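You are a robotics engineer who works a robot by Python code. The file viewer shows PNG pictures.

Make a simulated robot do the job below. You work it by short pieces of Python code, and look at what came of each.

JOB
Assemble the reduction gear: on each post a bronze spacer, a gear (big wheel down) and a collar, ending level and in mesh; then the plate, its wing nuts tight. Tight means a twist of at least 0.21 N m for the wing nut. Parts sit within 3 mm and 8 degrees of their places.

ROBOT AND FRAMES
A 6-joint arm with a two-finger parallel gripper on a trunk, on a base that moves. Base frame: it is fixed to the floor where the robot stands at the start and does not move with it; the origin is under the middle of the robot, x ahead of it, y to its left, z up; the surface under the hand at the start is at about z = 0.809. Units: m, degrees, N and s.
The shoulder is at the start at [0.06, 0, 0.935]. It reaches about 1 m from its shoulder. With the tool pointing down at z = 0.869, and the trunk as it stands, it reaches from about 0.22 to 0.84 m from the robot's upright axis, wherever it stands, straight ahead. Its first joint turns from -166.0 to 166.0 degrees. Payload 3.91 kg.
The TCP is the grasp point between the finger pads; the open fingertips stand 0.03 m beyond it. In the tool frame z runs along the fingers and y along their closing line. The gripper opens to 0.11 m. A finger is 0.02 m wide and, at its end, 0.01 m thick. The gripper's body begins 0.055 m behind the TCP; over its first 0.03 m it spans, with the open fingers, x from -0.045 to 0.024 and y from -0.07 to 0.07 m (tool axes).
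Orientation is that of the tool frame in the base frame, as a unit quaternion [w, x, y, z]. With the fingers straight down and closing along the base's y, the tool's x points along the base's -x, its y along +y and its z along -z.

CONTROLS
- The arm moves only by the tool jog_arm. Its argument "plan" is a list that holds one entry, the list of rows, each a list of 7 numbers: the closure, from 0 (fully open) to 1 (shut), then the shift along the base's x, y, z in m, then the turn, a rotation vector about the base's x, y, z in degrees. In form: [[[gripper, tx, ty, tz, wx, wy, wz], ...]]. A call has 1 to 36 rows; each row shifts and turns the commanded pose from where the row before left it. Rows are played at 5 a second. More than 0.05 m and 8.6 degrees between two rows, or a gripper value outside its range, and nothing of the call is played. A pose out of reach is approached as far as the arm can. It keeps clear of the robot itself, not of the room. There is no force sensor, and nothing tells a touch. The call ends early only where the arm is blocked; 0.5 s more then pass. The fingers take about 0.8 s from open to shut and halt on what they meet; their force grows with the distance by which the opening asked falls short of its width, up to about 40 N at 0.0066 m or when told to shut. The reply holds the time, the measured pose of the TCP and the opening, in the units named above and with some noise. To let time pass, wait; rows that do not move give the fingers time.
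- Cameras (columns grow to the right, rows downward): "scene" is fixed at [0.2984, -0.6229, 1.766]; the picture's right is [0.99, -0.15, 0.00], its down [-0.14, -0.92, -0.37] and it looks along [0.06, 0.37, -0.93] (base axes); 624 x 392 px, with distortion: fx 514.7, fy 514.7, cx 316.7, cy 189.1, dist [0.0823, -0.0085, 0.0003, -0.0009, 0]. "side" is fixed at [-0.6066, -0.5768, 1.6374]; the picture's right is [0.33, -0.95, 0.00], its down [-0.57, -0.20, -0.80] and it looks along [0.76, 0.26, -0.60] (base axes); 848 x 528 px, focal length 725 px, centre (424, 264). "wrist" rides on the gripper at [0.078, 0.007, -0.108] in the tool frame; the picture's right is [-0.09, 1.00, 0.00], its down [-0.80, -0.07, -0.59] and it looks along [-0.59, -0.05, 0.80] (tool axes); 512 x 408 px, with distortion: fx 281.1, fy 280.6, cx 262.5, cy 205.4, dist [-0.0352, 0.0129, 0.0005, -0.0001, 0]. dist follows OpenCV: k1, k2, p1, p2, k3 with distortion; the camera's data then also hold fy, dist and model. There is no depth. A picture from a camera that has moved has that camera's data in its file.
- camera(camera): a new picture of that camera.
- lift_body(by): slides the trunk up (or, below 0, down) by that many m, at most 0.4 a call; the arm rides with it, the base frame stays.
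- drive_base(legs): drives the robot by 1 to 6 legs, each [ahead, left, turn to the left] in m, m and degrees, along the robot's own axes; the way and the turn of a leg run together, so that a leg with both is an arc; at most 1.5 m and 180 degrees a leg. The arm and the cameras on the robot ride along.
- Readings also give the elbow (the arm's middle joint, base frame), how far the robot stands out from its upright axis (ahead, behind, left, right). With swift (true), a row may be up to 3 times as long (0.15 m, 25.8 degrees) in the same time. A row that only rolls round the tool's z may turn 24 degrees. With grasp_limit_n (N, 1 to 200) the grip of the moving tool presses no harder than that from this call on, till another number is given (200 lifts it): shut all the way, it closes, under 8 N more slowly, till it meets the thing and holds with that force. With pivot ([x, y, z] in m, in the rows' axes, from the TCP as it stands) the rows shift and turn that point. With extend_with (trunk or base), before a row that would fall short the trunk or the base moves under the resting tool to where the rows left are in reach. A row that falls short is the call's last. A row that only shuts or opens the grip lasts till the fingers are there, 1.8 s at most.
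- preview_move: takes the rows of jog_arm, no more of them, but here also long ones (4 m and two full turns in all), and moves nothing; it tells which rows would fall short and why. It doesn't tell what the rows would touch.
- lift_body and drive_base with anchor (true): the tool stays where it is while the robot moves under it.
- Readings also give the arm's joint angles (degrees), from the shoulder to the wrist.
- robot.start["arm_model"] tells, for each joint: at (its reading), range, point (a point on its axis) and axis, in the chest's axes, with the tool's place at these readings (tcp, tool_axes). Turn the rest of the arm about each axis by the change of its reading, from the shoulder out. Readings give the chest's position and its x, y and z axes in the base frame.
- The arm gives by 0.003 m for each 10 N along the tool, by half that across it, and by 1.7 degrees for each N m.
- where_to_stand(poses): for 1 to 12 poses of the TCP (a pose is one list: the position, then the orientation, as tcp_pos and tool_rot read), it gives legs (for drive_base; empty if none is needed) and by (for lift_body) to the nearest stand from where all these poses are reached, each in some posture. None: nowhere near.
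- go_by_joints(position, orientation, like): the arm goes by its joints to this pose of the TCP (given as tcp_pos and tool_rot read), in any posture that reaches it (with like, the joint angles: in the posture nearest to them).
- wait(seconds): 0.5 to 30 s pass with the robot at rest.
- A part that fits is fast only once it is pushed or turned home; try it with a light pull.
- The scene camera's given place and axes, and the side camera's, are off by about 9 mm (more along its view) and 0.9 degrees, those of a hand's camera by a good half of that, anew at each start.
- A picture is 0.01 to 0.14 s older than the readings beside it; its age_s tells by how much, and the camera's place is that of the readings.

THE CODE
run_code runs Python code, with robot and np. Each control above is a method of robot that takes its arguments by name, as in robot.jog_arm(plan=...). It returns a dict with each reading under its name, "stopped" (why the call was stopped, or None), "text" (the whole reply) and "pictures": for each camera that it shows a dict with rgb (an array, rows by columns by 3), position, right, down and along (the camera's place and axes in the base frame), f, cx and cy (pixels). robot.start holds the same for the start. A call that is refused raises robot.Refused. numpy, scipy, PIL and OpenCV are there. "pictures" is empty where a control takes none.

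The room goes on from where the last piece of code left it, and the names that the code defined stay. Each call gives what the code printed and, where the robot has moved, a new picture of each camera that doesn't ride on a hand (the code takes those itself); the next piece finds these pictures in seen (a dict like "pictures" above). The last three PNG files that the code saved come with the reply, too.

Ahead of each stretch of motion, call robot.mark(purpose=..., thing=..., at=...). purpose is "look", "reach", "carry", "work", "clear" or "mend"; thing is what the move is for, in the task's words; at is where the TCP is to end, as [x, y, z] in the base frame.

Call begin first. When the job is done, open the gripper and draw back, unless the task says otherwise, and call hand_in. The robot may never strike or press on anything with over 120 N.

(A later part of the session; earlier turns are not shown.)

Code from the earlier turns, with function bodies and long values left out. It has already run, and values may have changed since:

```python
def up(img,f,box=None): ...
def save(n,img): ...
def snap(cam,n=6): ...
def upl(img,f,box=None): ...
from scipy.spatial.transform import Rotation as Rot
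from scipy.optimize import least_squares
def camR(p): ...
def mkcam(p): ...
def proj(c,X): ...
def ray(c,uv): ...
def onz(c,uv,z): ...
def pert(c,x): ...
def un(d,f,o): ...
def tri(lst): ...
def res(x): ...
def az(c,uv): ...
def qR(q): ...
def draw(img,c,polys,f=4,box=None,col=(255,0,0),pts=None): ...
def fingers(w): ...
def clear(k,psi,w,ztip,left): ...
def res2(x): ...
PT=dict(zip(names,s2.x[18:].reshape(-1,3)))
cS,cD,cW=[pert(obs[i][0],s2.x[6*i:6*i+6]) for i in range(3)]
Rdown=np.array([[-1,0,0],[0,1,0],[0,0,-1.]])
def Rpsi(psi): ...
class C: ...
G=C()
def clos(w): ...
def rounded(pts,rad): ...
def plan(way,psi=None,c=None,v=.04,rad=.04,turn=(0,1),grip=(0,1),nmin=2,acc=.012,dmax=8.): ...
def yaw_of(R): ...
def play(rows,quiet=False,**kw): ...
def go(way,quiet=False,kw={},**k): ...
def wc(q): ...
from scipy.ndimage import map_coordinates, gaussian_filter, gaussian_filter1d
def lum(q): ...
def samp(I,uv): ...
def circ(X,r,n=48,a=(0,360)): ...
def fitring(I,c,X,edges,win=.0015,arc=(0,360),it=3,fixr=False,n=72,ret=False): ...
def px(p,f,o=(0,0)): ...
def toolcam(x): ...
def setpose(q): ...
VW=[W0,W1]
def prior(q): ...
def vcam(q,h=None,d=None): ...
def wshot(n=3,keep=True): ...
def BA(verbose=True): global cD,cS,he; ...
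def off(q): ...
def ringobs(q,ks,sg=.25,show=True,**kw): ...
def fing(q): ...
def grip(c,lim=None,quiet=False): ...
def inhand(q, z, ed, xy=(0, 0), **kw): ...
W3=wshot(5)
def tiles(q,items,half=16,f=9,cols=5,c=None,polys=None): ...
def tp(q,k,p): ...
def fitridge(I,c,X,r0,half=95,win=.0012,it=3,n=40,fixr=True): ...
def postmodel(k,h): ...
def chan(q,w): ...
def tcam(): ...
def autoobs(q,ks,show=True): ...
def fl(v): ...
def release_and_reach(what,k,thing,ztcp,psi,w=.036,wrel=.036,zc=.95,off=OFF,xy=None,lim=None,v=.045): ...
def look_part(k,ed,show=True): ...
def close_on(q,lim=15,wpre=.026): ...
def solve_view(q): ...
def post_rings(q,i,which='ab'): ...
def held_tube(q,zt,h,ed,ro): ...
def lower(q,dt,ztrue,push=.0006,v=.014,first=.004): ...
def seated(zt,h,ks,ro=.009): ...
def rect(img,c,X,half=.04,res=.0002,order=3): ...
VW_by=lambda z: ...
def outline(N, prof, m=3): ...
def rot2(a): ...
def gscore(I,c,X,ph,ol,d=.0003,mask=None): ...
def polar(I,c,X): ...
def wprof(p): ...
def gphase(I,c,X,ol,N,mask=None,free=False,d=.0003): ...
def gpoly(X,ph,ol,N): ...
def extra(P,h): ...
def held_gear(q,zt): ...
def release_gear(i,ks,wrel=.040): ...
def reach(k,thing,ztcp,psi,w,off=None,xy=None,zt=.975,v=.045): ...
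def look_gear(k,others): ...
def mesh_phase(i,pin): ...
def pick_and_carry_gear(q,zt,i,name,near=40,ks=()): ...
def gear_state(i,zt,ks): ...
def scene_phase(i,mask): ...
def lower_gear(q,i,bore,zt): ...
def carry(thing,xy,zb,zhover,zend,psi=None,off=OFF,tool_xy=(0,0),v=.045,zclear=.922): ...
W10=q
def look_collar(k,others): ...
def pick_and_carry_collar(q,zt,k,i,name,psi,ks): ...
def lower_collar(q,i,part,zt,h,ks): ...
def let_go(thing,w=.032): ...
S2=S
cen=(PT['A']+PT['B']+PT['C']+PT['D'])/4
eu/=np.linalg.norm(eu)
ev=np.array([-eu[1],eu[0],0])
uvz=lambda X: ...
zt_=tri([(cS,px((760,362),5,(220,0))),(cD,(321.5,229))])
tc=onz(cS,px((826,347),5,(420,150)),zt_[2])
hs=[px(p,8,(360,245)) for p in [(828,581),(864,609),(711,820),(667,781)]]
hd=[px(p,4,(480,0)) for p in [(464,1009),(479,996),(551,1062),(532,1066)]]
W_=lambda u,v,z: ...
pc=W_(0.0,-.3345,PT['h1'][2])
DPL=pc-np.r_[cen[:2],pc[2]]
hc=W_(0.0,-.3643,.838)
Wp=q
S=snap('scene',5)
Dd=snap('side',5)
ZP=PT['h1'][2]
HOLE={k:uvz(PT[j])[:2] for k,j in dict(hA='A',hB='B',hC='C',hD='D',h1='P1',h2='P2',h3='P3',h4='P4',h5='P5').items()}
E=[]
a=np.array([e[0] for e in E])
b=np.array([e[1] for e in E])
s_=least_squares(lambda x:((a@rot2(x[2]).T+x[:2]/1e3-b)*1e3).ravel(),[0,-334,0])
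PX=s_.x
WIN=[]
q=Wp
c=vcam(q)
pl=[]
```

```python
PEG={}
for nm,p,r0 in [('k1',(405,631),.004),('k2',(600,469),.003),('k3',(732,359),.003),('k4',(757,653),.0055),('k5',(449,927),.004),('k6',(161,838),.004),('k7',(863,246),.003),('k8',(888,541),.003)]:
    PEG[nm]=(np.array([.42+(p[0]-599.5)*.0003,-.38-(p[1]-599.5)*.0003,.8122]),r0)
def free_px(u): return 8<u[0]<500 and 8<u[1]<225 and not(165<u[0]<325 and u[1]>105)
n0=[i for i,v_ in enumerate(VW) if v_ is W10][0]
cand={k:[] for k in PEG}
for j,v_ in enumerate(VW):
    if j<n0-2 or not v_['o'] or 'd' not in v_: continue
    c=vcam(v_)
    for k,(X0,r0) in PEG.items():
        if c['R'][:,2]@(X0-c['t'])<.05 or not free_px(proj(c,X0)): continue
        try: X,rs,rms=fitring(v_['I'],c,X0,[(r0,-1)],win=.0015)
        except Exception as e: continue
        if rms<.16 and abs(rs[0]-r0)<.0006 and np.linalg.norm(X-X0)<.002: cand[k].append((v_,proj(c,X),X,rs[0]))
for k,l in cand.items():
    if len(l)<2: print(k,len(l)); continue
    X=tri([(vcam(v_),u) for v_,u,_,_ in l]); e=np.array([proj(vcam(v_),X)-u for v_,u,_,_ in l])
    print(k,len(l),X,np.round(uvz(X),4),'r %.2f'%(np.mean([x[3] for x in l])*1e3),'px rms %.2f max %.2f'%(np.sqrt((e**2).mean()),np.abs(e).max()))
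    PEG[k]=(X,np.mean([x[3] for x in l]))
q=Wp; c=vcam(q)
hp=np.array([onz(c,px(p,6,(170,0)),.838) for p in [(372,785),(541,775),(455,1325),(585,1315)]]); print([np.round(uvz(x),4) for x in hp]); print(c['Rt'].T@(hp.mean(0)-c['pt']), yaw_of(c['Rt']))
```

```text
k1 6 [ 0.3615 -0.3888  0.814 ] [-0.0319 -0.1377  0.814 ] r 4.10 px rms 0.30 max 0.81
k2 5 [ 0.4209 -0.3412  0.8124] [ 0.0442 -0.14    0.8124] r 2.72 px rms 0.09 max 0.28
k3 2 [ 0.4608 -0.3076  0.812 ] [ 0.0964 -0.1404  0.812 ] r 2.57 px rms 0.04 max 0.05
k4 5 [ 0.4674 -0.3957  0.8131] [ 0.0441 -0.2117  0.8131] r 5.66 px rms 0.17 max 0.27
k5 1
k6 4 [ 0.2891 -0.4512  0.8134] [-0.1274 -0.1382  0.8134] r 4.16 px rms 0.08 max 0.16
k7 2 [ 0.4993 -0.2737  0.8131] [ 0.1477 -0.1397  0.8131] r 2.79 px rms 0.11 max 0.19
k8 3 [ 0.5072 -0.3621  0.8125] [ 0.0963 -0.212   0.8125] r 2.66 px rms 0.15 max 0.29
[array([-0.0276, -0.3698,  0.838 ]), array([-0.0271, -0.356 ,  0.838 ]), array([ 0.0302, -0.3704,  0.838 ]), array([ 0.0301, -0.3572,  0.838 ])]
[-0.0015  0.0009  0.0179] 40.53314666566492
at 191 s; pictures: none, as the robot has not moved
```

```python
WINS=[np.array(w)/1e3 for w in [(57.7,36),(0,36),(-57.7,36),(57.7,-36),(-57.7,-36)]]
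def plate_fit(I,c,p0,R0,feats,it=4,win=.003,prior=None,sign=1,Ic=None):
    """p0,R0: plate top centre and axes (u,v,up) in c's frame; feats: list of (uv,r,arcmask)"""
    x=np.zeros(6)
    def pose(x): return p0+x[:3],Rot.from_rotvec(x[3:]).as_matrix()@R0
    for k in range(it):
        p,R=pose(x); w=win if k==0 else max(win/2**k,.0006); L=[];U=[];Nn=[];Wt=[]
        for (cu,cv),r0,msk in feats:
            t=np.linspace(0,2*np.pi,72 if r0>.01 else 28,endpoint=False); D=np.c_[np.cos(t),np.sin(t),0*t]; o=np.linspace(-w,w,41)
            if r0<.01: o=np.linspace(-min(w,.002),min(w,.002),41)
            Pl=np.array([cu,cv,0])+D[:,None,:]*(r0+o)[None,:,None]; uv=proj(c,Pl@R.T+p)
            g=np.gradient(gaussian_filter1d(samp(I,uv),1.5,axis=1,mode='nearest'),axis=1); g=g*sign if sign else np.abs(g)
            for i in range(len(t)):
                m=g[i].argmax()
                if not(1<m<39) or not msk(uv[i,20]) or g[i,m]<=0: continue
                a,b,c_=g[i,m-1:m+2]; d=.5*(a-c_)/(a-2*b+c_-1e-12); u=uv[i,m]+d*(uv[i,m+1]-uv[i,m-1])/2
                L.append((cu,cv,r0)); U.append(u); Wt.append(g[i,m]/(o[1]-o[0]))
        L=np.array(L); dirs=ray(c,np.array(U)); Wt=np.minimum(1,np.array(Wt)/np.median(Wt))
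        def f(y):
            p,R=pose(y); n=R[:,2]; s_=((p-c['t'])@n)/(dirs@n); Q=(c['t']+dirs*s_[:,None]-p)@R
            r=Wt*(np.hypot(Q[:,0]-L[:,0],Q[:,1]-L[:,1])-L[:,2]-y[6]*(L[:,2]>.01)-y[7]*(L[:,2]<.01))/.0001
            return np.r_[r,(y[6:8]-[-.00015,-.00005])/.00003*1.0,(y[:6]/prior if prior is not None else [])]
        s_=least_squares(lambda y:f(y) if True else 0,np.r_[x,0,0],loss='cauchy',x_scale=1e-3) if False else None
        def pose(x): return p0+x[:3],Rot.from_rotvec(x[3:6]).as_matrix()@R0
        s_=least_squares(f,np.r_[x[:6],-.00015,-.00005],loss='cauchy',x_scale=1e-3); x=s_.x[:6]
    p,R=pose(x); sd=np.sqrt(np.diag(np.linalg.inv(s_.jac.T@s_.jac)))
    return p,R,np.median(np.abs(s_.fun))*.1,sd[:6]
def wmask(u): return 1<u[0]<510 and 1<u[1]<233 and not(u[1]>143 and (175-(u[1]-150)*.25<u[0]<232 or 268<u[0]<305+(u[1]-150)*.2))
PF=[(w,.015,wmask) for w in WINS]+[(HOLE[k],.004,wmask) for k in ['h3','h4','h5']]
def plate_poly(p,R):
    L=[circ([w[0],w[1],0],.015) for w in WINS]+[circ([h[0],h[1],0],.004 if k[1].isdigit() else .0035) for k,h in HOLE.items()]
    return [l@R.T+p for l in L]
def plate_in_hand(q,p0=None,R0=None,win=.003):
    tc=tcam(); p0=np.array([0,.0292,-.033]) if p0 is None else p0; R0=np.eye(3) if R0 is None else R0
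    p,R,rms,sd=plate_fit(q['I'],tc,p0,R0,PF,win=win)
    print(' plate in hand (u,v,up) mm',np.round(p*1e3,2),'rot deg',np.round(Rot.from_matrix(R).as_rotvec(degrees=True),2),'rms %.3f'%rms,'sd',np.round(sd[:3]*1e3,2),np.round(np.degrees(sd[3:]),2))
    return p,R
plate_in_hand(Wp)
d=Rpsi(G.psi)@np.array([0,.0007,0])
play([[clos(.022),float(d[0]),float(d[1]),0,0,0,0],[1.,0,0,0,0,0,0]],grasp_limit_n=200)
assert .008<G.last['width']<.015
q=wshot(3,False); pp,PR=plate_in_hand(q)
save('a.png',draw(q['rgb'],tcam(),plate_poly(pp,PR)[:5],3,(0,0,512,260)))
```

```text
plate in hand (u,v,up) mm [  0.01  29.85 -33.51] rot deg [ 0.03 -0.11 -0.06] rms 0.037 sd [0.02 0.02 0.05] [0.07 0.04 0.01]
t 191.9 n 2 cmd [ 0.5317 -0.5394  0.8557] 40.5 err mm [ 1.66 -0.69 -0.3 ] rot [-0.04  0.11  0.1 ] w 0.0136 j [43.6, 64.3, 0.0, 34.5, -0.1, 81.2, -84.2] chest z 0.9351 
 plate in hand (u,v,up) mm [ -0.06  28.84 -33.56] rot deg [-0.03 -0.11 -0.06] rms 0.046 sd [0.02 0.02 0.07] [0.1  0.05 0.02]
at 192 s; pictures: scene, side, a.png
```

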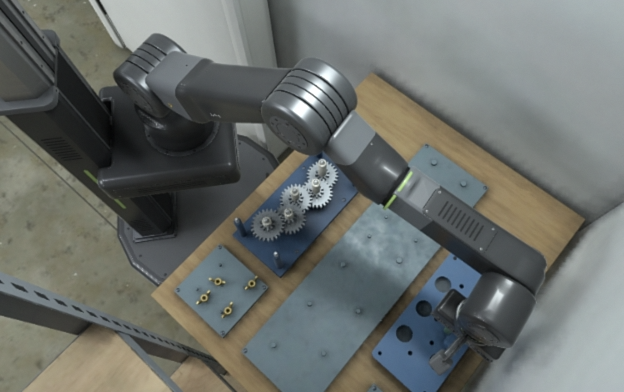

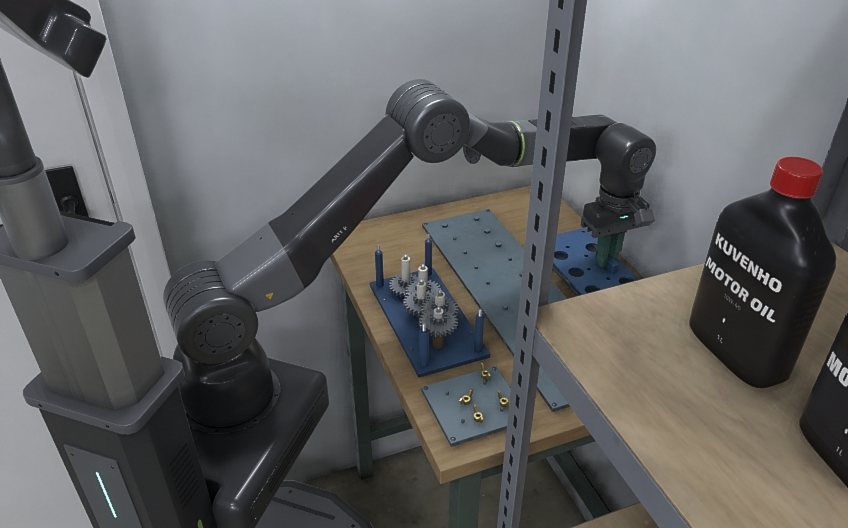

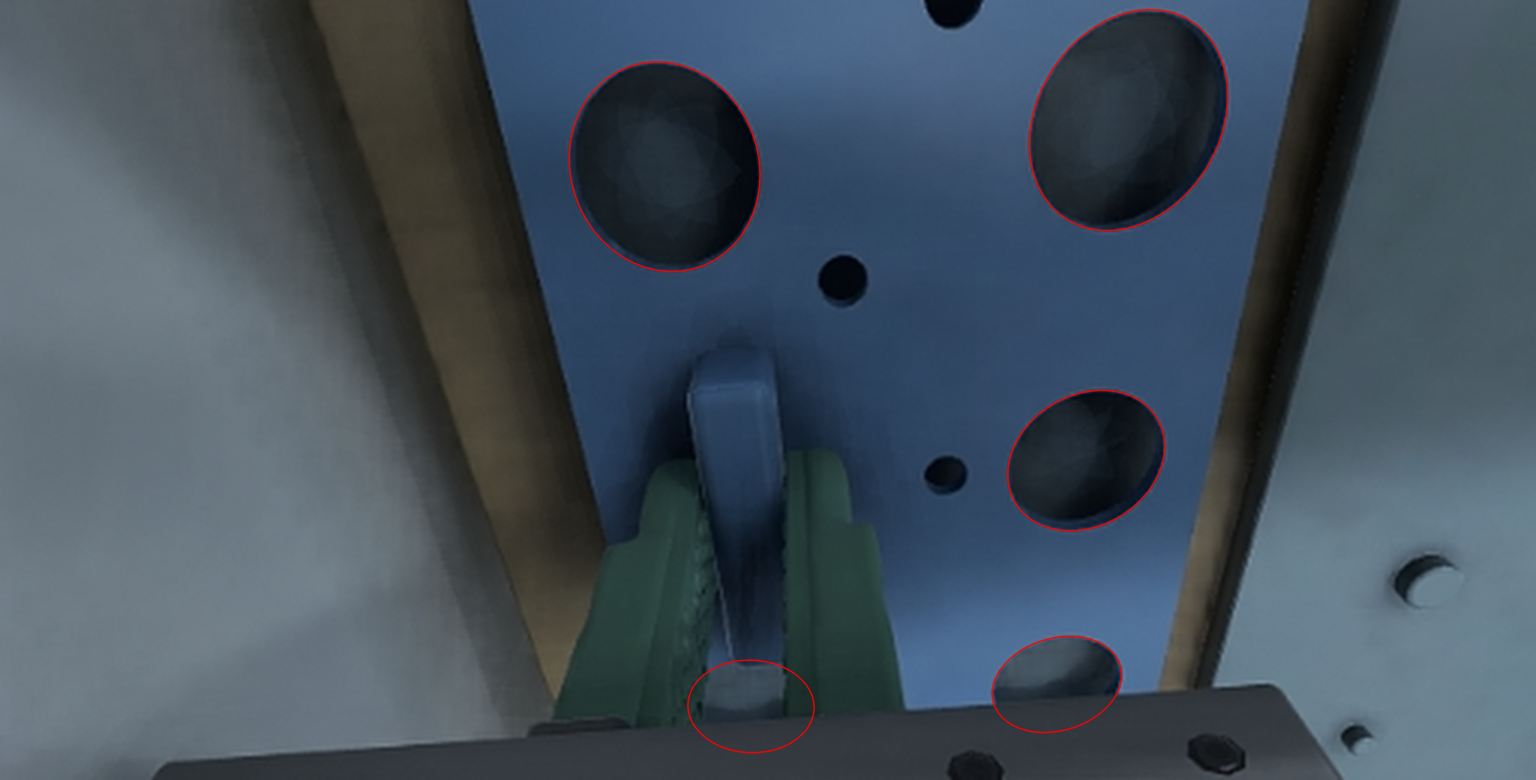

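```python
tp_=W_(0,-.0288,0)
robot.mark(purpose='carry',thing='plate onto the studs and posts',at=fl([tp_[0],tp_[1],.921]))
go([G.p+[0,0,.022]],v=.009,acc=.005)
q=wshot(3,False); pp,PR=plate_in_hand(q,pp,PR)
save('a.png',draw(q['rgb'],tcam(),plate_poly(pp,PR)[:5],3,(0,0,512,260)))
```

```text
t 193.2 n 5 cmd [ 0.5317 -0.5394  0.8777] 40.5 err mm [ 1.06 -2.29 -0.9 ] rot [-0.04  0.11  0.1 ] w 0.0136 j [43.6, 63.1, 0.0, 33.3, -0.1, 83.6, -84.2] chest z 0.9351 
 plate in hand (u,v,up) mm [ -0.06  28.89 -33.58] rot deg [ 0.03 -0.18 -0.04] rms 0.047 sd [0.02 0.02 0.07] [0.09 0.04 0.02]
at 193 s; pictures: scene, side, a.png
```

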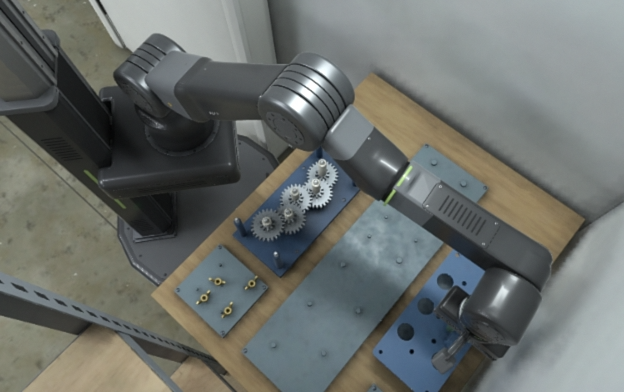

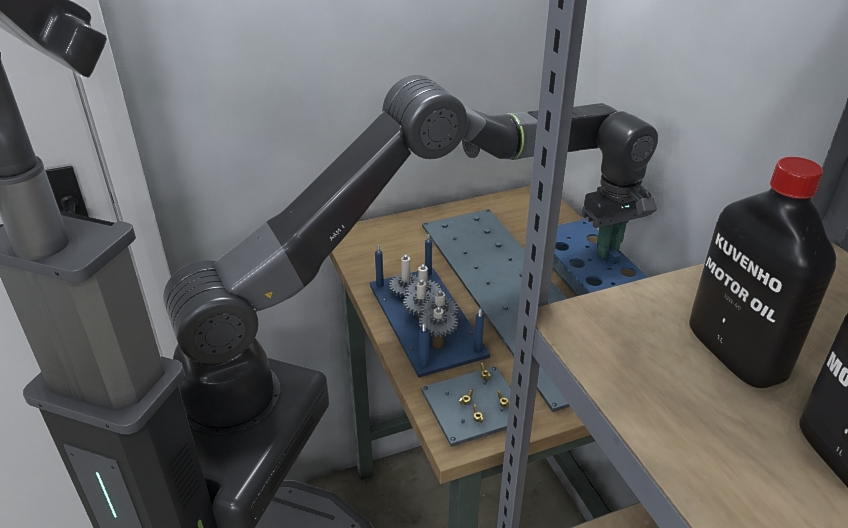

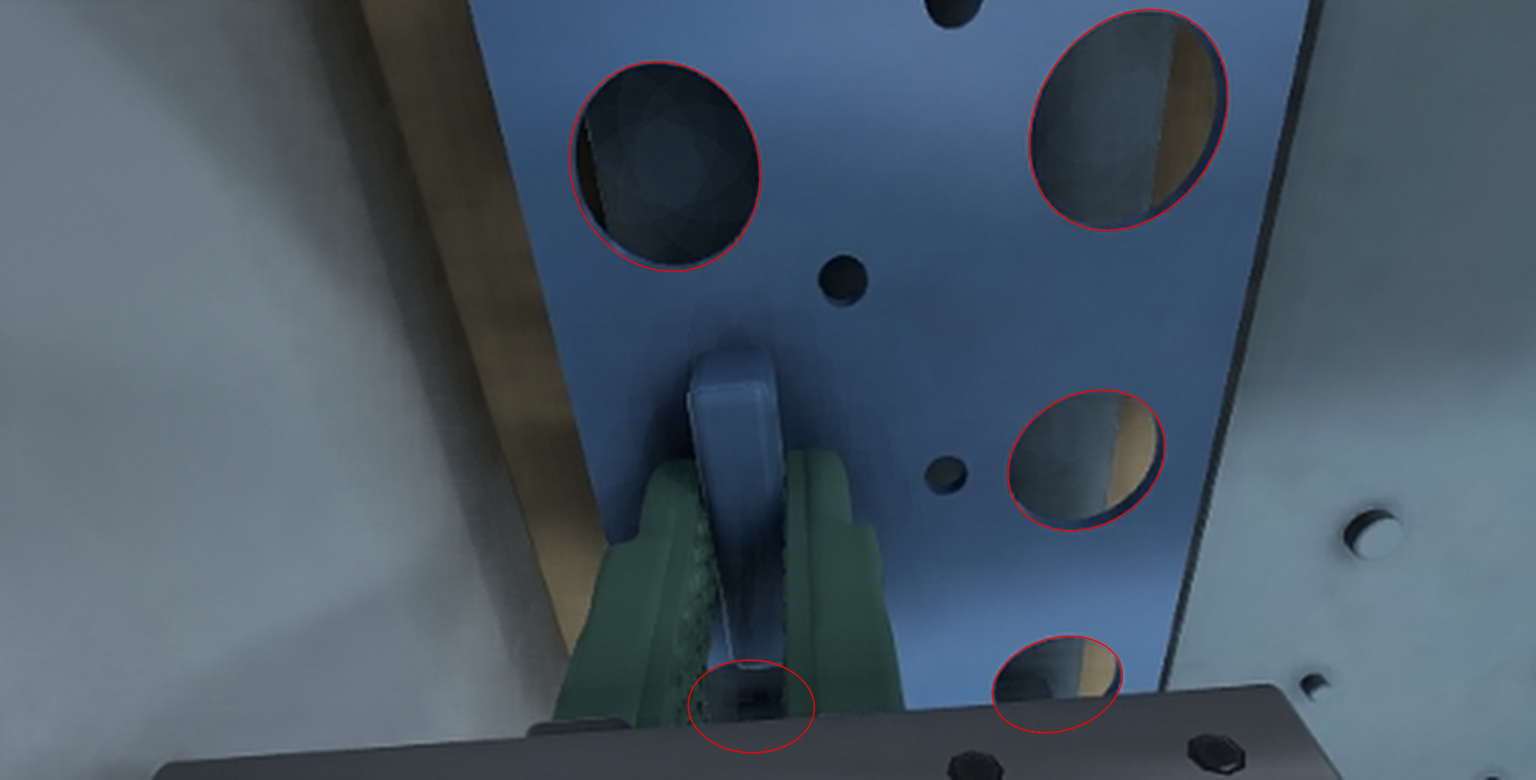

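```python
t=W_(0.0,-.02885,.9405)-np.array([.0007,-.0006,-.0003])
go([np.r_[G.p[:2],.965],np.r_[t[:2],.965],t],rad=[.07,.022],v=.035,acc=.009)
q=wshot(5); c=vcam(q); pl=[]
def pegobs(q,ks):
    c=vcam(q); pl=[]
    for k in ks:
        X0,r0=PEG[k]; PT[k]=X0
        if not free_px(proj(c,X0)): continue
        X,rs,rms=fitring(q['I'],c,X0,[(r0,-1)],win=.0015); X,rs,rms=fitring(q['I'],c,X,[(r0,-1)],win=.001); print(k,np.round(rs*1e3,2),round(rms,2),np.round((X-X0)*1e3,2)); q['o'][k]=(proj(c,X),.35); pl.append(circ(X,rs[0]))
    return pl
pl=pegobs(q,['k1','k2','k3','k4','k8','k7']); solve_view(q); c=vcam(q)
pp,PR=plate_in_hand(q,pp,PR,win=.001)
def plate_world(q,pp,PR):
    c=vcam(q); M=c['Rt']@Rdown; return M@pp+c['pt'],M@PR
def report(p,R):
    for k,j in dict(hA='A',hB='B',hC='C',hD='D').items():
        X=R@np.r_[HOLE[k],0]+p; print('  ',k,'hole-stud (u,v) mm',np.round((uvz(X)-uvz(PT[j]))[:2]*1e3,2),'top z %.4f'%X[2])
pw,Rw=plate_world(q,pp,PR); report(pw,Rw)
save('a.png',draw(q['rgb'],c,pl+plate_poly(pw,Rw)[:5],3,(0,0,512,260),pts=[PT['P3'],PT['P4'],PT['P5']]))
S=snap('scene',8); Dd=snap('side',8); S['I']=lum(S); Dd['I']=lum(Dd)
save('b.png',draw(S['rgb'],cS,plate_poly(pw,Rw),8,(220,115,380,285)))
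save('c.png',draw(Dd['rgb'],cD,plate_poly(pw,Rw),9,(360,215,505,350)))
```

```text
t 197.6 n 16 cmd [ 0.3144 -0.2847  0.9408] 40.5 err mm [ 2.23 -2.36 -0.8 ] rot [0.03 0.25 0.1 ] w 0.0004 j [38.4, 17.9, 0.0, 100.3, -0.1, 61.9, -79.0] chest z 0.9339 
k1 [4.14] 0.08 [ 0.36 -0.28  0.  ]
k2 [2.69] 0.08 [ 0.37 -0.44  0.  ]
k3 [2.66] 0.14 [0.71 0.25 0.  ]
k4 [5.9] 0.14 [ 2.65 -1.55  0.  ]
k8 [2.69] 0.21 [-0.58  0.33  0.  ]
view rms 0.71 true-cmd [ 1.09 -0.85 -0.6 ] -tcp [-1.15  1.51  0.2 ] rot [ 0.11  0.16 -0.05]
 plate in hand (u,v,up) mm [ -0.49  29.11 -33.85] rot deg [ 1.95 -0.99  0.13] rms 0.193 sd [0.05 0.03 0.1 ] [0.13 0.1  0.04]
   hA hole-stud (u,v) mm [-0.47  0.02] top z 0.9101
   hB hole-stud (u,v) mm [-0.3   0.09] top z 0.9065
   hC hole-stud (u,v) mm [-0.27 -0.16] top z 0.9028
   hD hole-stud (u,v) mm [-0.43 -0.23] top z 0.9064
at 198 s; pictures: scene, side, a.png, b.png, c.png
```

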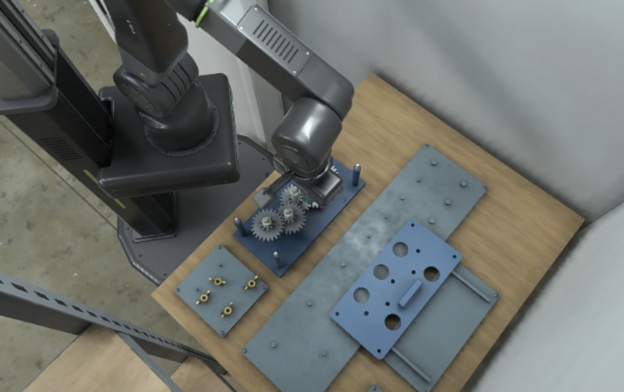

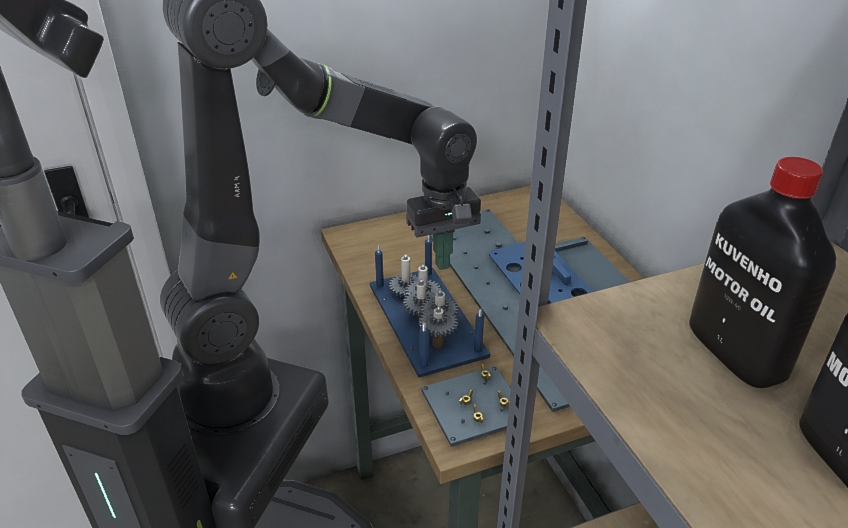

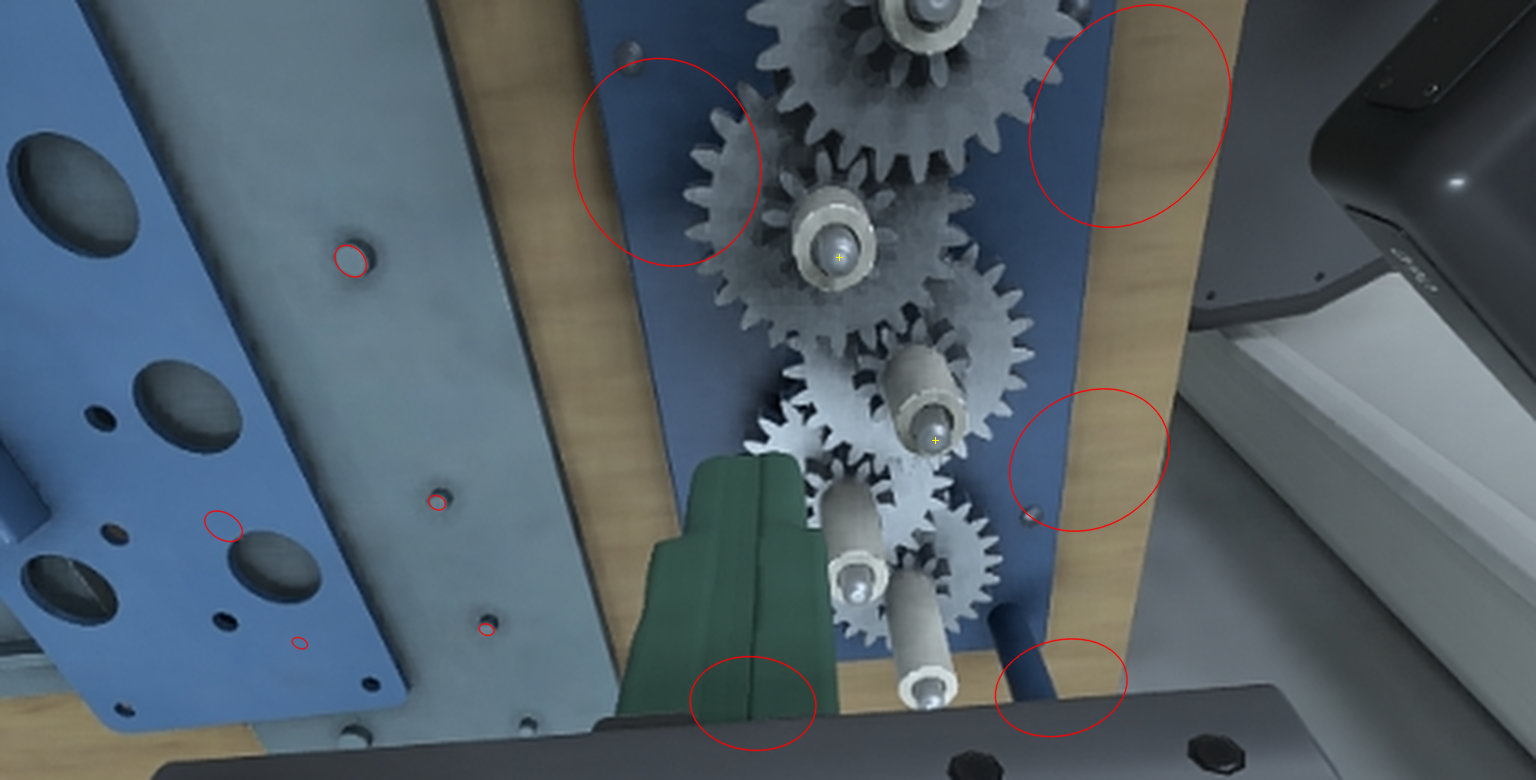

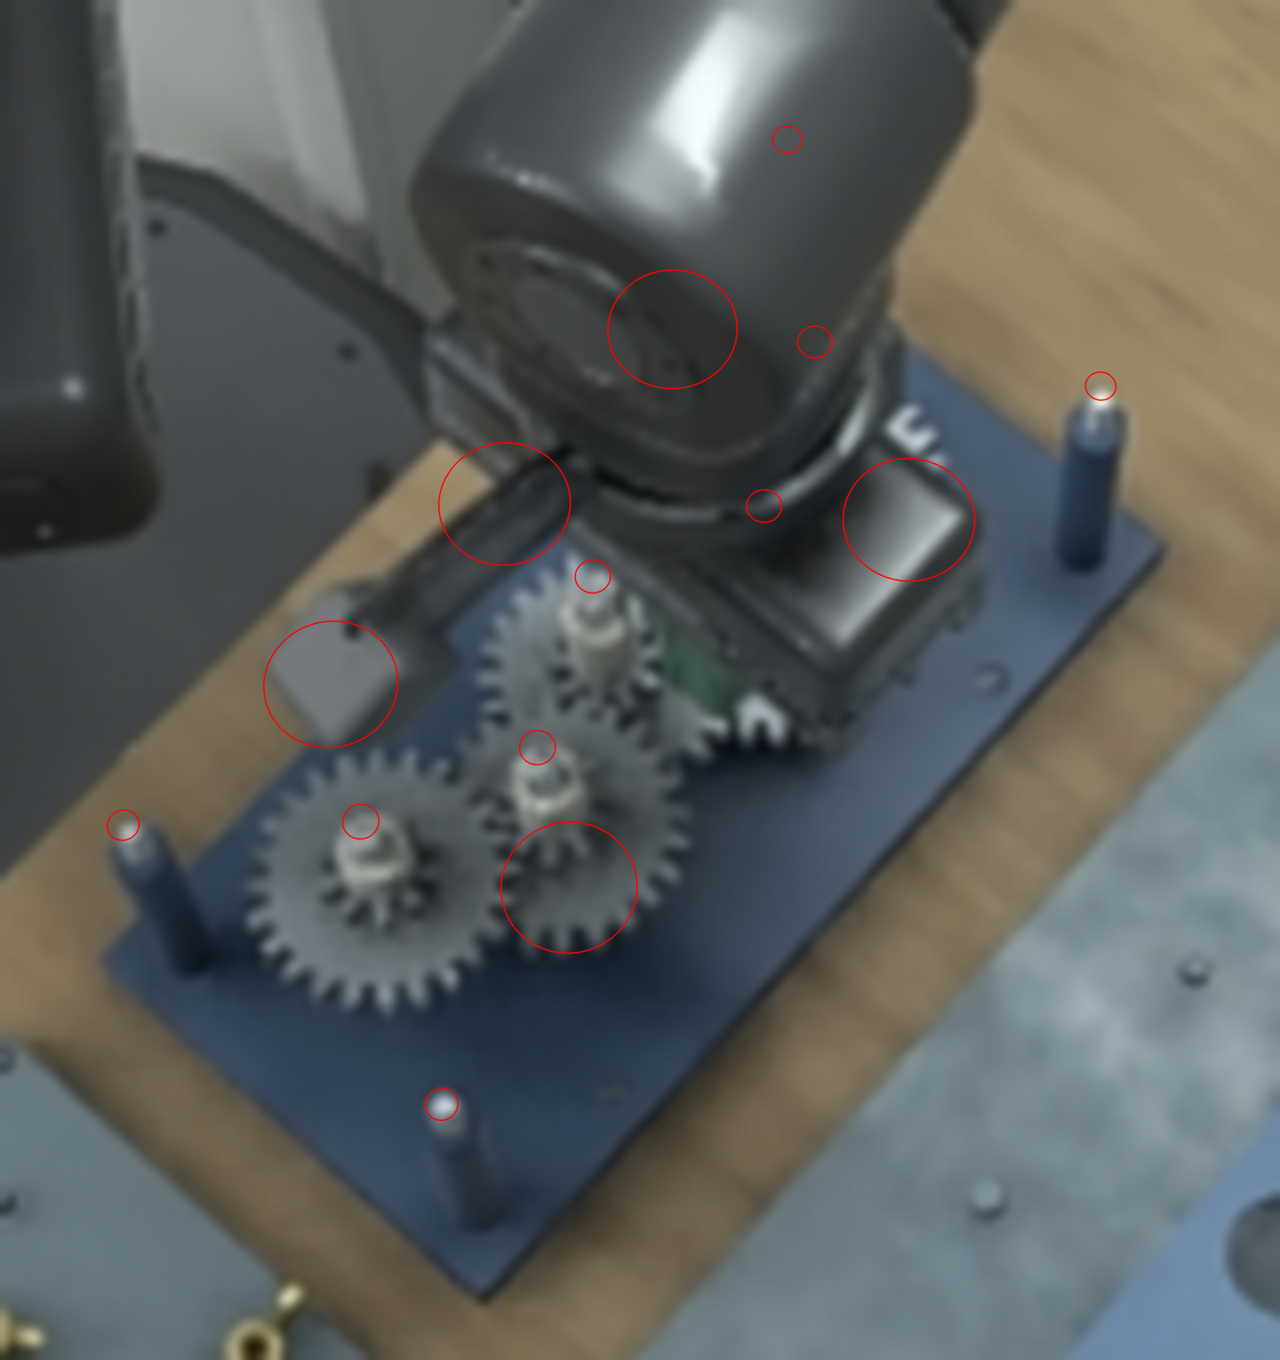

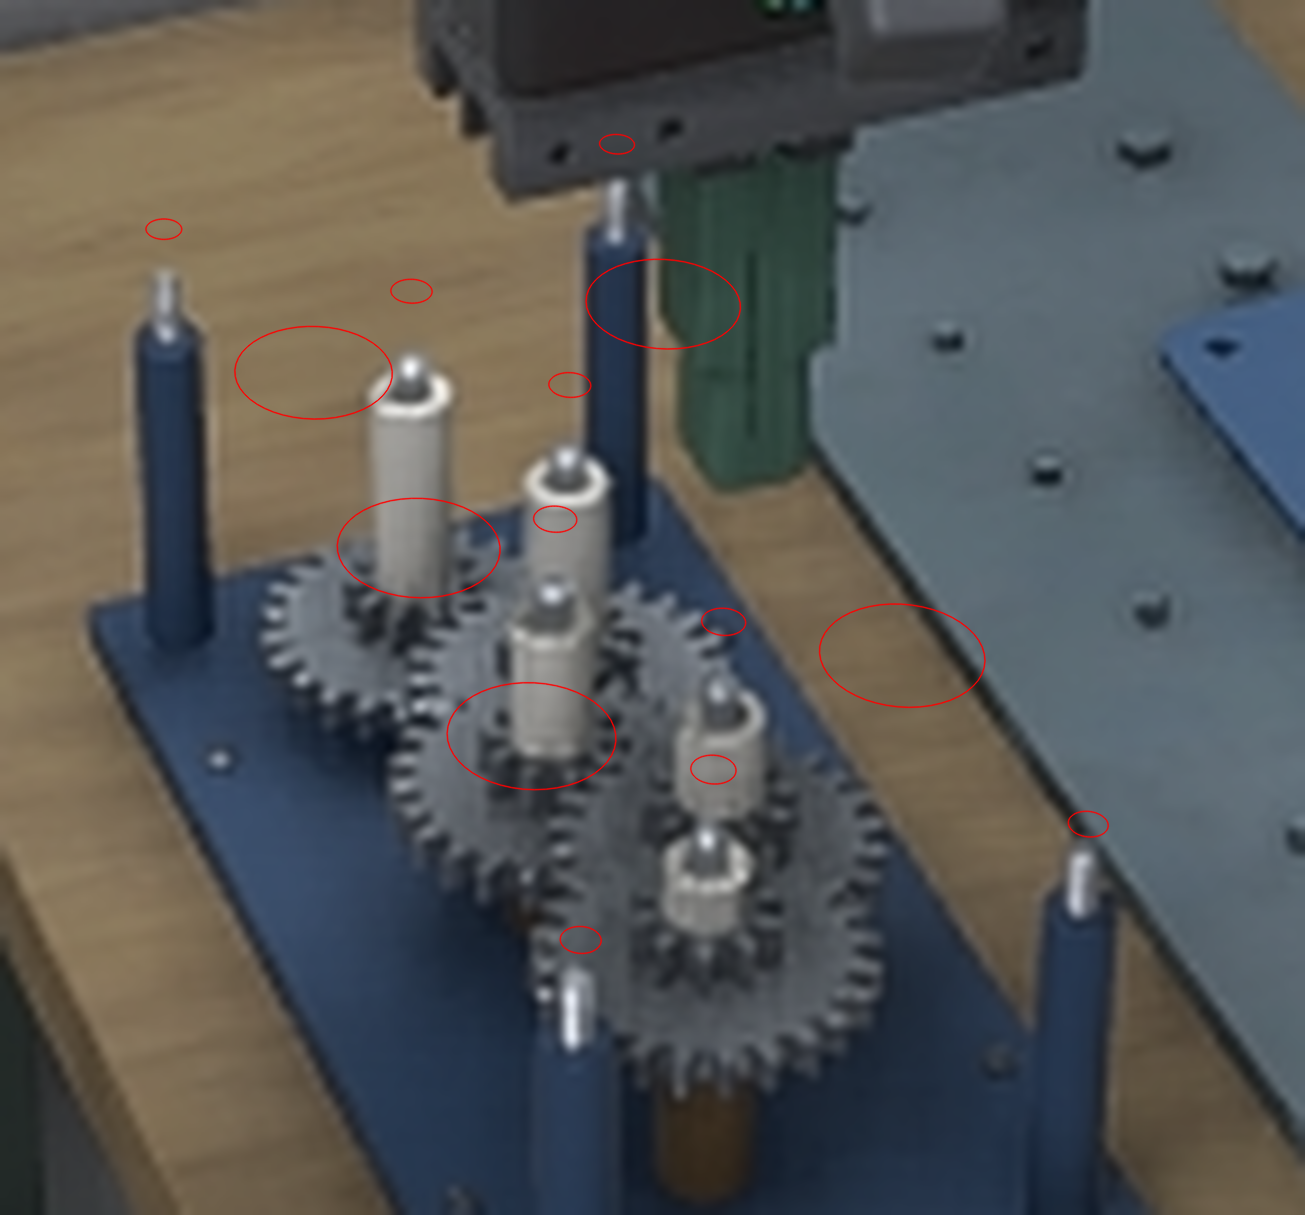

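```python
Wm=q; q['o'].pop('k4'); q['o'].pop('k8'); autoobs(q,['bsC','bsA']); q['o']['P4']=(px((839,257),3),.6); q['o']['P3']=(px((935,439),3),.6); solve_view(q); c=vcam(q)
save('a.png',upl(S['rgb'],7,(320,205,510,392)))
save('b.png',upl(Dd['rgb'],8,(480,220,650,320)))
save('c.png',upl(q['rgb'],6,(0,0,170,260)))
```

```text
bsC [4.23] 0.074 [-0.21  0.12  0.  ]
bsA [4.13] 0.099 [0.16 0.23 0.  ]
view rms 0.15 true-cmd [ 1.19 -0.83 -0.69] -tcp [-1.04  1.53  0.11] rot [ 0.07  0.17 -0.  ]
at 198 s; pictures: a.png, b.png, c.png
```

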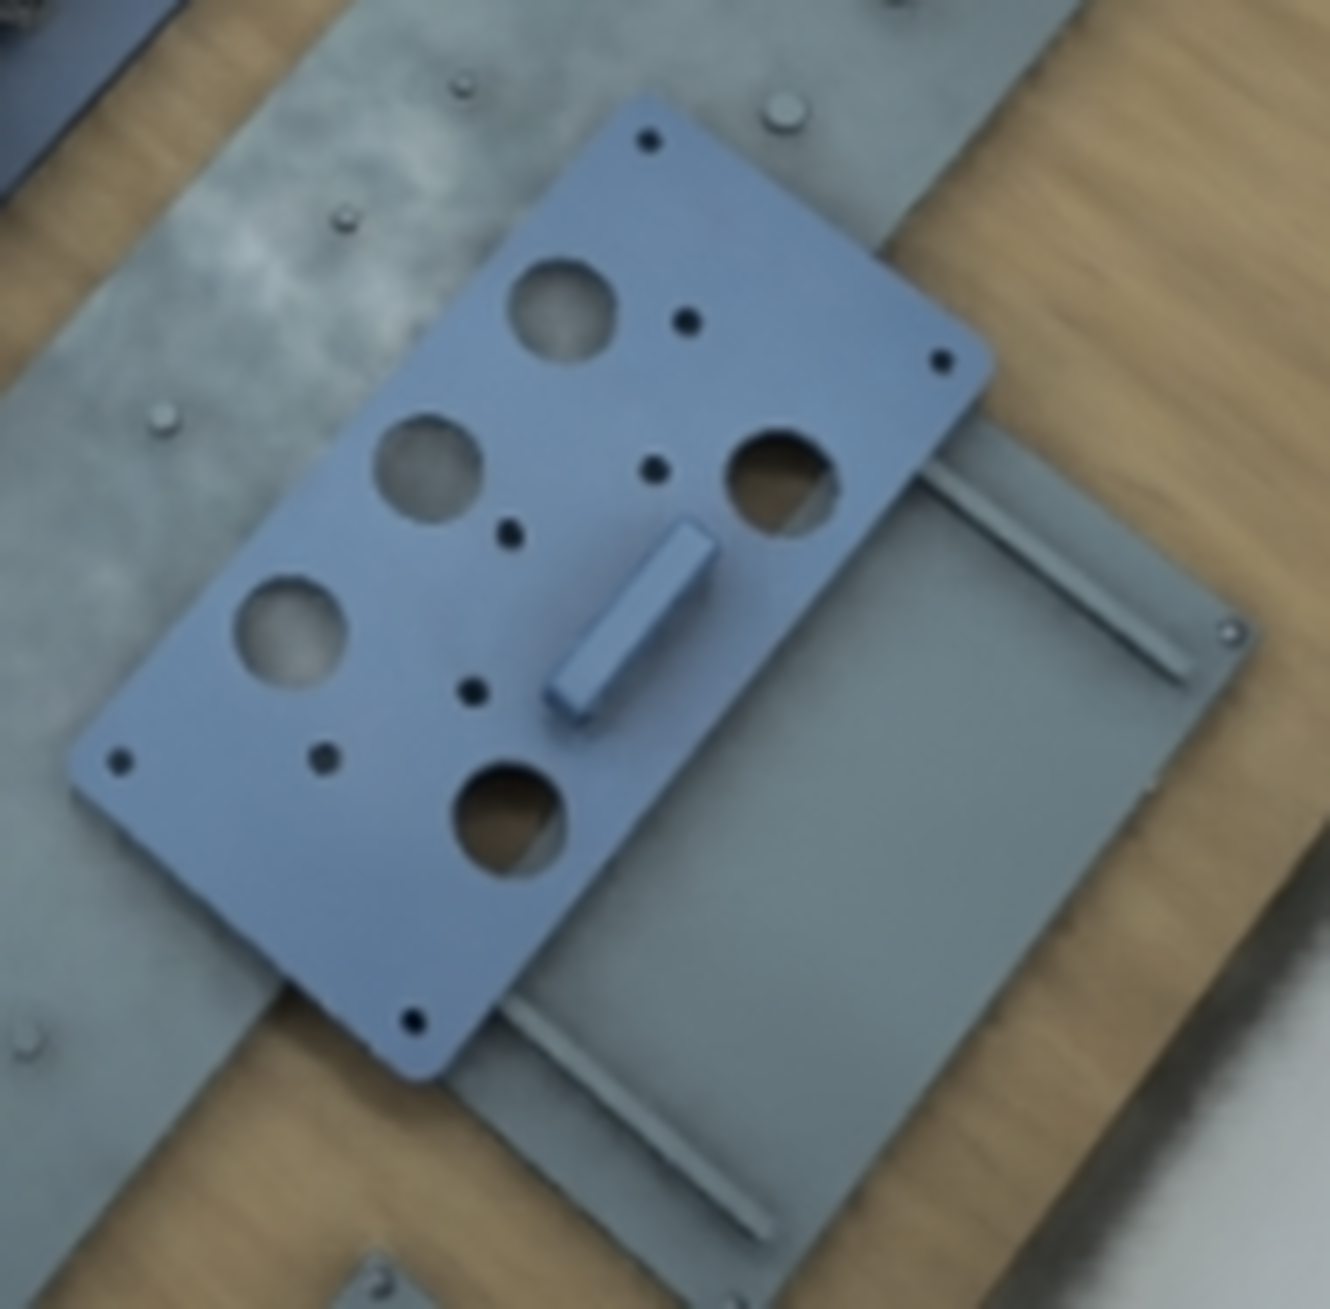

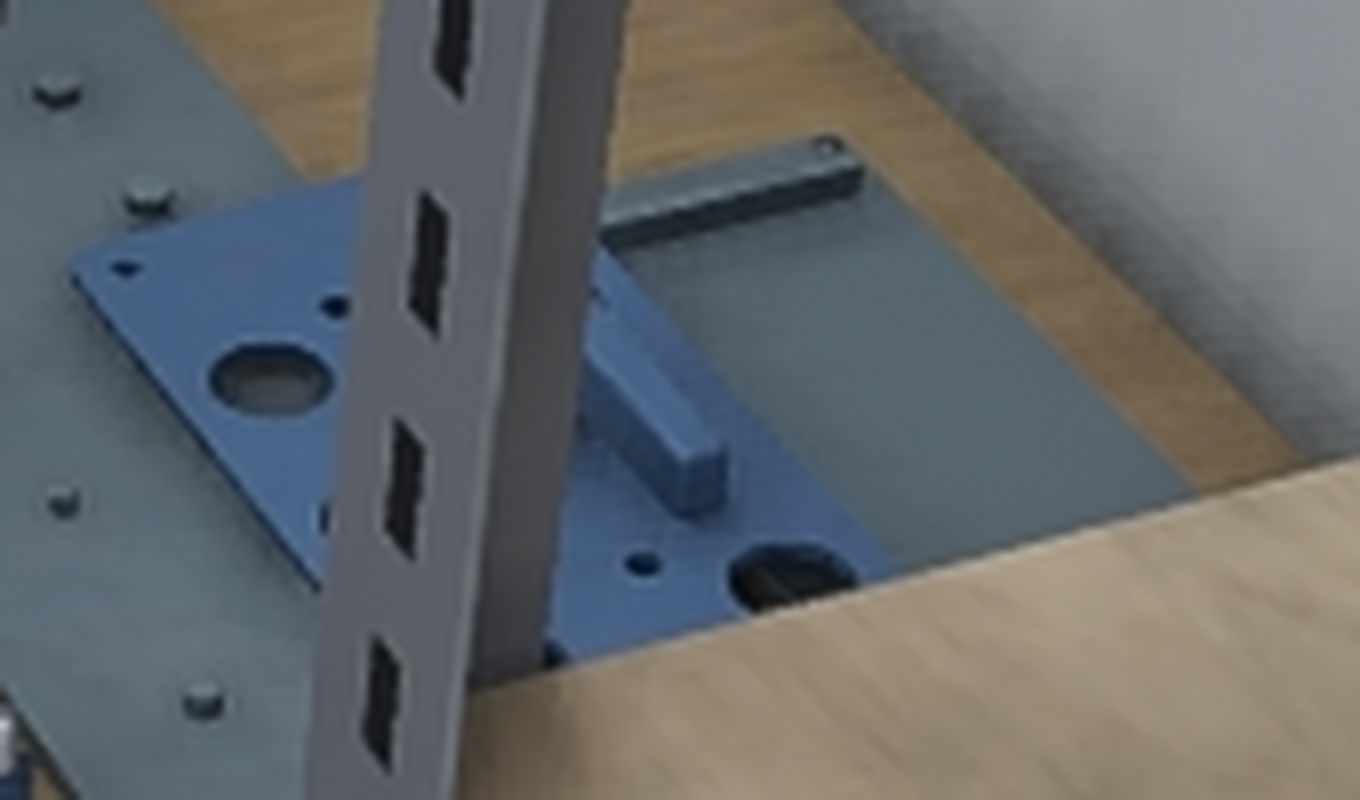

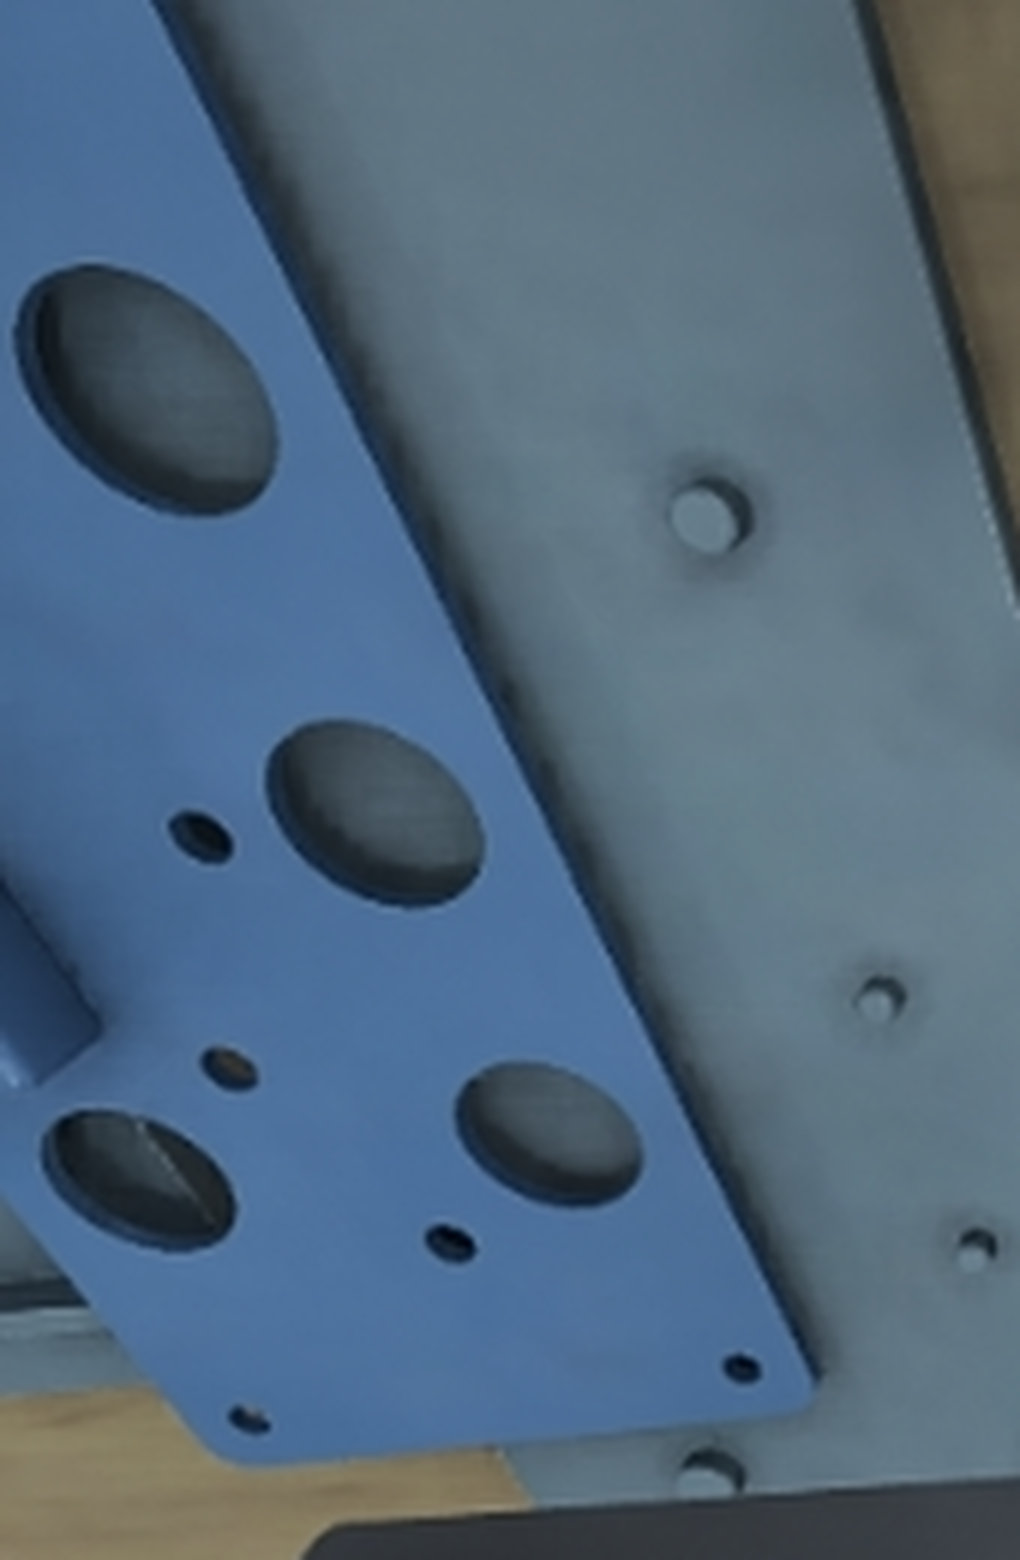

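```python
FE=dict(HOLE); FE.update(w1=WINS[0],w2=WINS[1],w3=WINS[2],w4=WINS[3],w5=WINS[4])
oS_=dict(hA=(649,140),hB=(941,361),hC=(414,1021),hD=(120,762),h1=(687,322),h2=(654,469),h3=(510,534),h4=(473,691),h5=(324,759),w1=(562,310),w2=(428,468),w3=(290,632),w4=(782,483),w5=(510,820))
oW_=dict(hA=(741,1368),hB=(249,1419),h1=(451,1243),h2=(230,1068),h3=(201,837))
oD_=dict(hA=(125,268),h4=(642,564))
def f(x):
    R=Rot.from_rotvec(x[3:]).as_matrix()@np.c_[eu,ev,[0,0,1]]; r=[]
    for c_,o,ff,oo in [(cS,oS_,7,(320,205)),(vcam(Wm),oW_,6,(0,0)),(cD,oD_,8,(480,220))]:
        for k,p in o.items(): r+=list(proj(c_,R@np.r_[FE[k],0]+x[:3])-px(p,ff,oo))
    return np.array(r)
s_=least_squares(f,np.r_[W_(0,-.245,.82),0,0,0],x_scale=1e-3); print(np.abs(s_.fun).max(),np.sqrt((s_.fun**2).mean()))
pF=s_.x[:3]; RF=Rot.from_rotvec(s_.x[3:]).as_matrix()@np.c_[eu,ev,[0,0,1]]
print(uvz(pF),'rot about u,v,z deg',np.degrees(s_.x[3:])@np.c_[eu,ev,[0,0,1]])
for k in ['hA','hB','hC','hD']: print(k,uvz(RF@np.r_[FE[k],0]+pF))
# handle's top, from its corners in scene and side
print('handle top',uvz(tri([(cS,px((548,692),7,(320,205))),(cD,px((682,462),8,(480,220)))])), (tri([(cS,px((548,692),7,(320,205))),(cD,px((682,462),8,(480,220)))])-pF)@RF)
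for l in G.log[-5:]: print(l)
```

```text
0.27710072854620194 0.10188470148068011
[ 0.0025 -0.2367  0.8202] rot about u,v,z deg [-2.7468  0.4    -0.2648]
hA [ 0.1145 -0.1894  0.8172]
hB [ 0.1141 -0.2851  0.8218]
hC [-0.1096 -0.284   0.8233]
hD [-0.1091 -0.1883  0.8187]
handle top [-0.0267 -0.2597  0.8389] [-0.0292 -0.024   0.0174]
(186.7, array([ 0.2319, -0.3051,  0.9049]), np.float64(40.0), array([ 0.2327, -0.3061,  0.905 ]), array([ 0.0392, -0.1077, -0.0142]), 0.032)
(190.7, array([ 0.5322, -0.5399,  0.8557]), np.float64(40.5), array([ 0.5333, -0.5403,  0.8556]), array([-0.0397,  0.1075,  0.1025]), 0.034)
(191.9, array([ 0.5317, -0.5394,  0.8557]), np.float64(40.5), array([ 0.5334, -0.5401,  0.8554]), array([-0.0397,  0.1075,  0.1025]), 0.0136)
(193.2, array([ 0.5317, -0.5394,  0.8777]), np.float64(40.5), array([ 0.5328, -0.5417,  0.8768]), array([-0.0397,  0.1075,  0.1025]), 0.0136)
(197.6, array([ 0.3144, -0.2847,  0.9408]), np.float64(40.5), array([ 0.3166, -0.2871,  0.94  ]), array([0.0282, 0.2546, 0.1025]), 0.0004)
at 198 s; pictures: none, as the robot has not moved
```

```python
rv=np.degrees(s_.x[3:]); tgt=pF+RF@np.array([0,-.02885,.0318])-np.array([.0009,-.0007,-.0004])
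robot.mark(purpose='mend',thing='slipped plate, by its handle',at=fl(tgt))
rows=plan([np.r_[tgt[:2],.945]+RF[:,2]*[.09,.09,0],tgt],c=clos(.036),rad=.06,v=.04,grip=(0,.5))
n=len(rows); wts=np.r_[np.ones(n-3),np.zeros(3)]; wts/=wts.sum()
for r_,w in zip(rows,wts): r_[4:7]=[float(x) for x in rv*w]
play(rows)
q=wshot(4,False); pp,PR=plate_in_hand(q,np.array([0,.0289,-.0318]),np.eye(3))
save('a.png',draw(q['rgb'],tcam(),plate_poly(pp,PR)[:5]+[np.array(f_)@Rdown for f_ in fingers(q['w'])],3,(0,0,512,260)))
```

```text
t 200.3 n 11 cmd [ 0.4688 -0.4618  0.8538] 40.24 err mm [ 0.48 -0.72 -1.07] rot [-2.17 -1.4   0.01] w 0.0362 j [42.2, 49.7, 0.0, 64.5, -0.9, 63.1, -82.0] chest z 0.9352 
 plate in hand (u,v,up) mm [  0.16  28.71 -31.3 ] rot deg [-0.24 -0.16  0.11] rms 0.036 sd [0.02 0.02 0.05] [0.07 0.04 0.02]
at 200 s; pictures: scene, side, a.png
```

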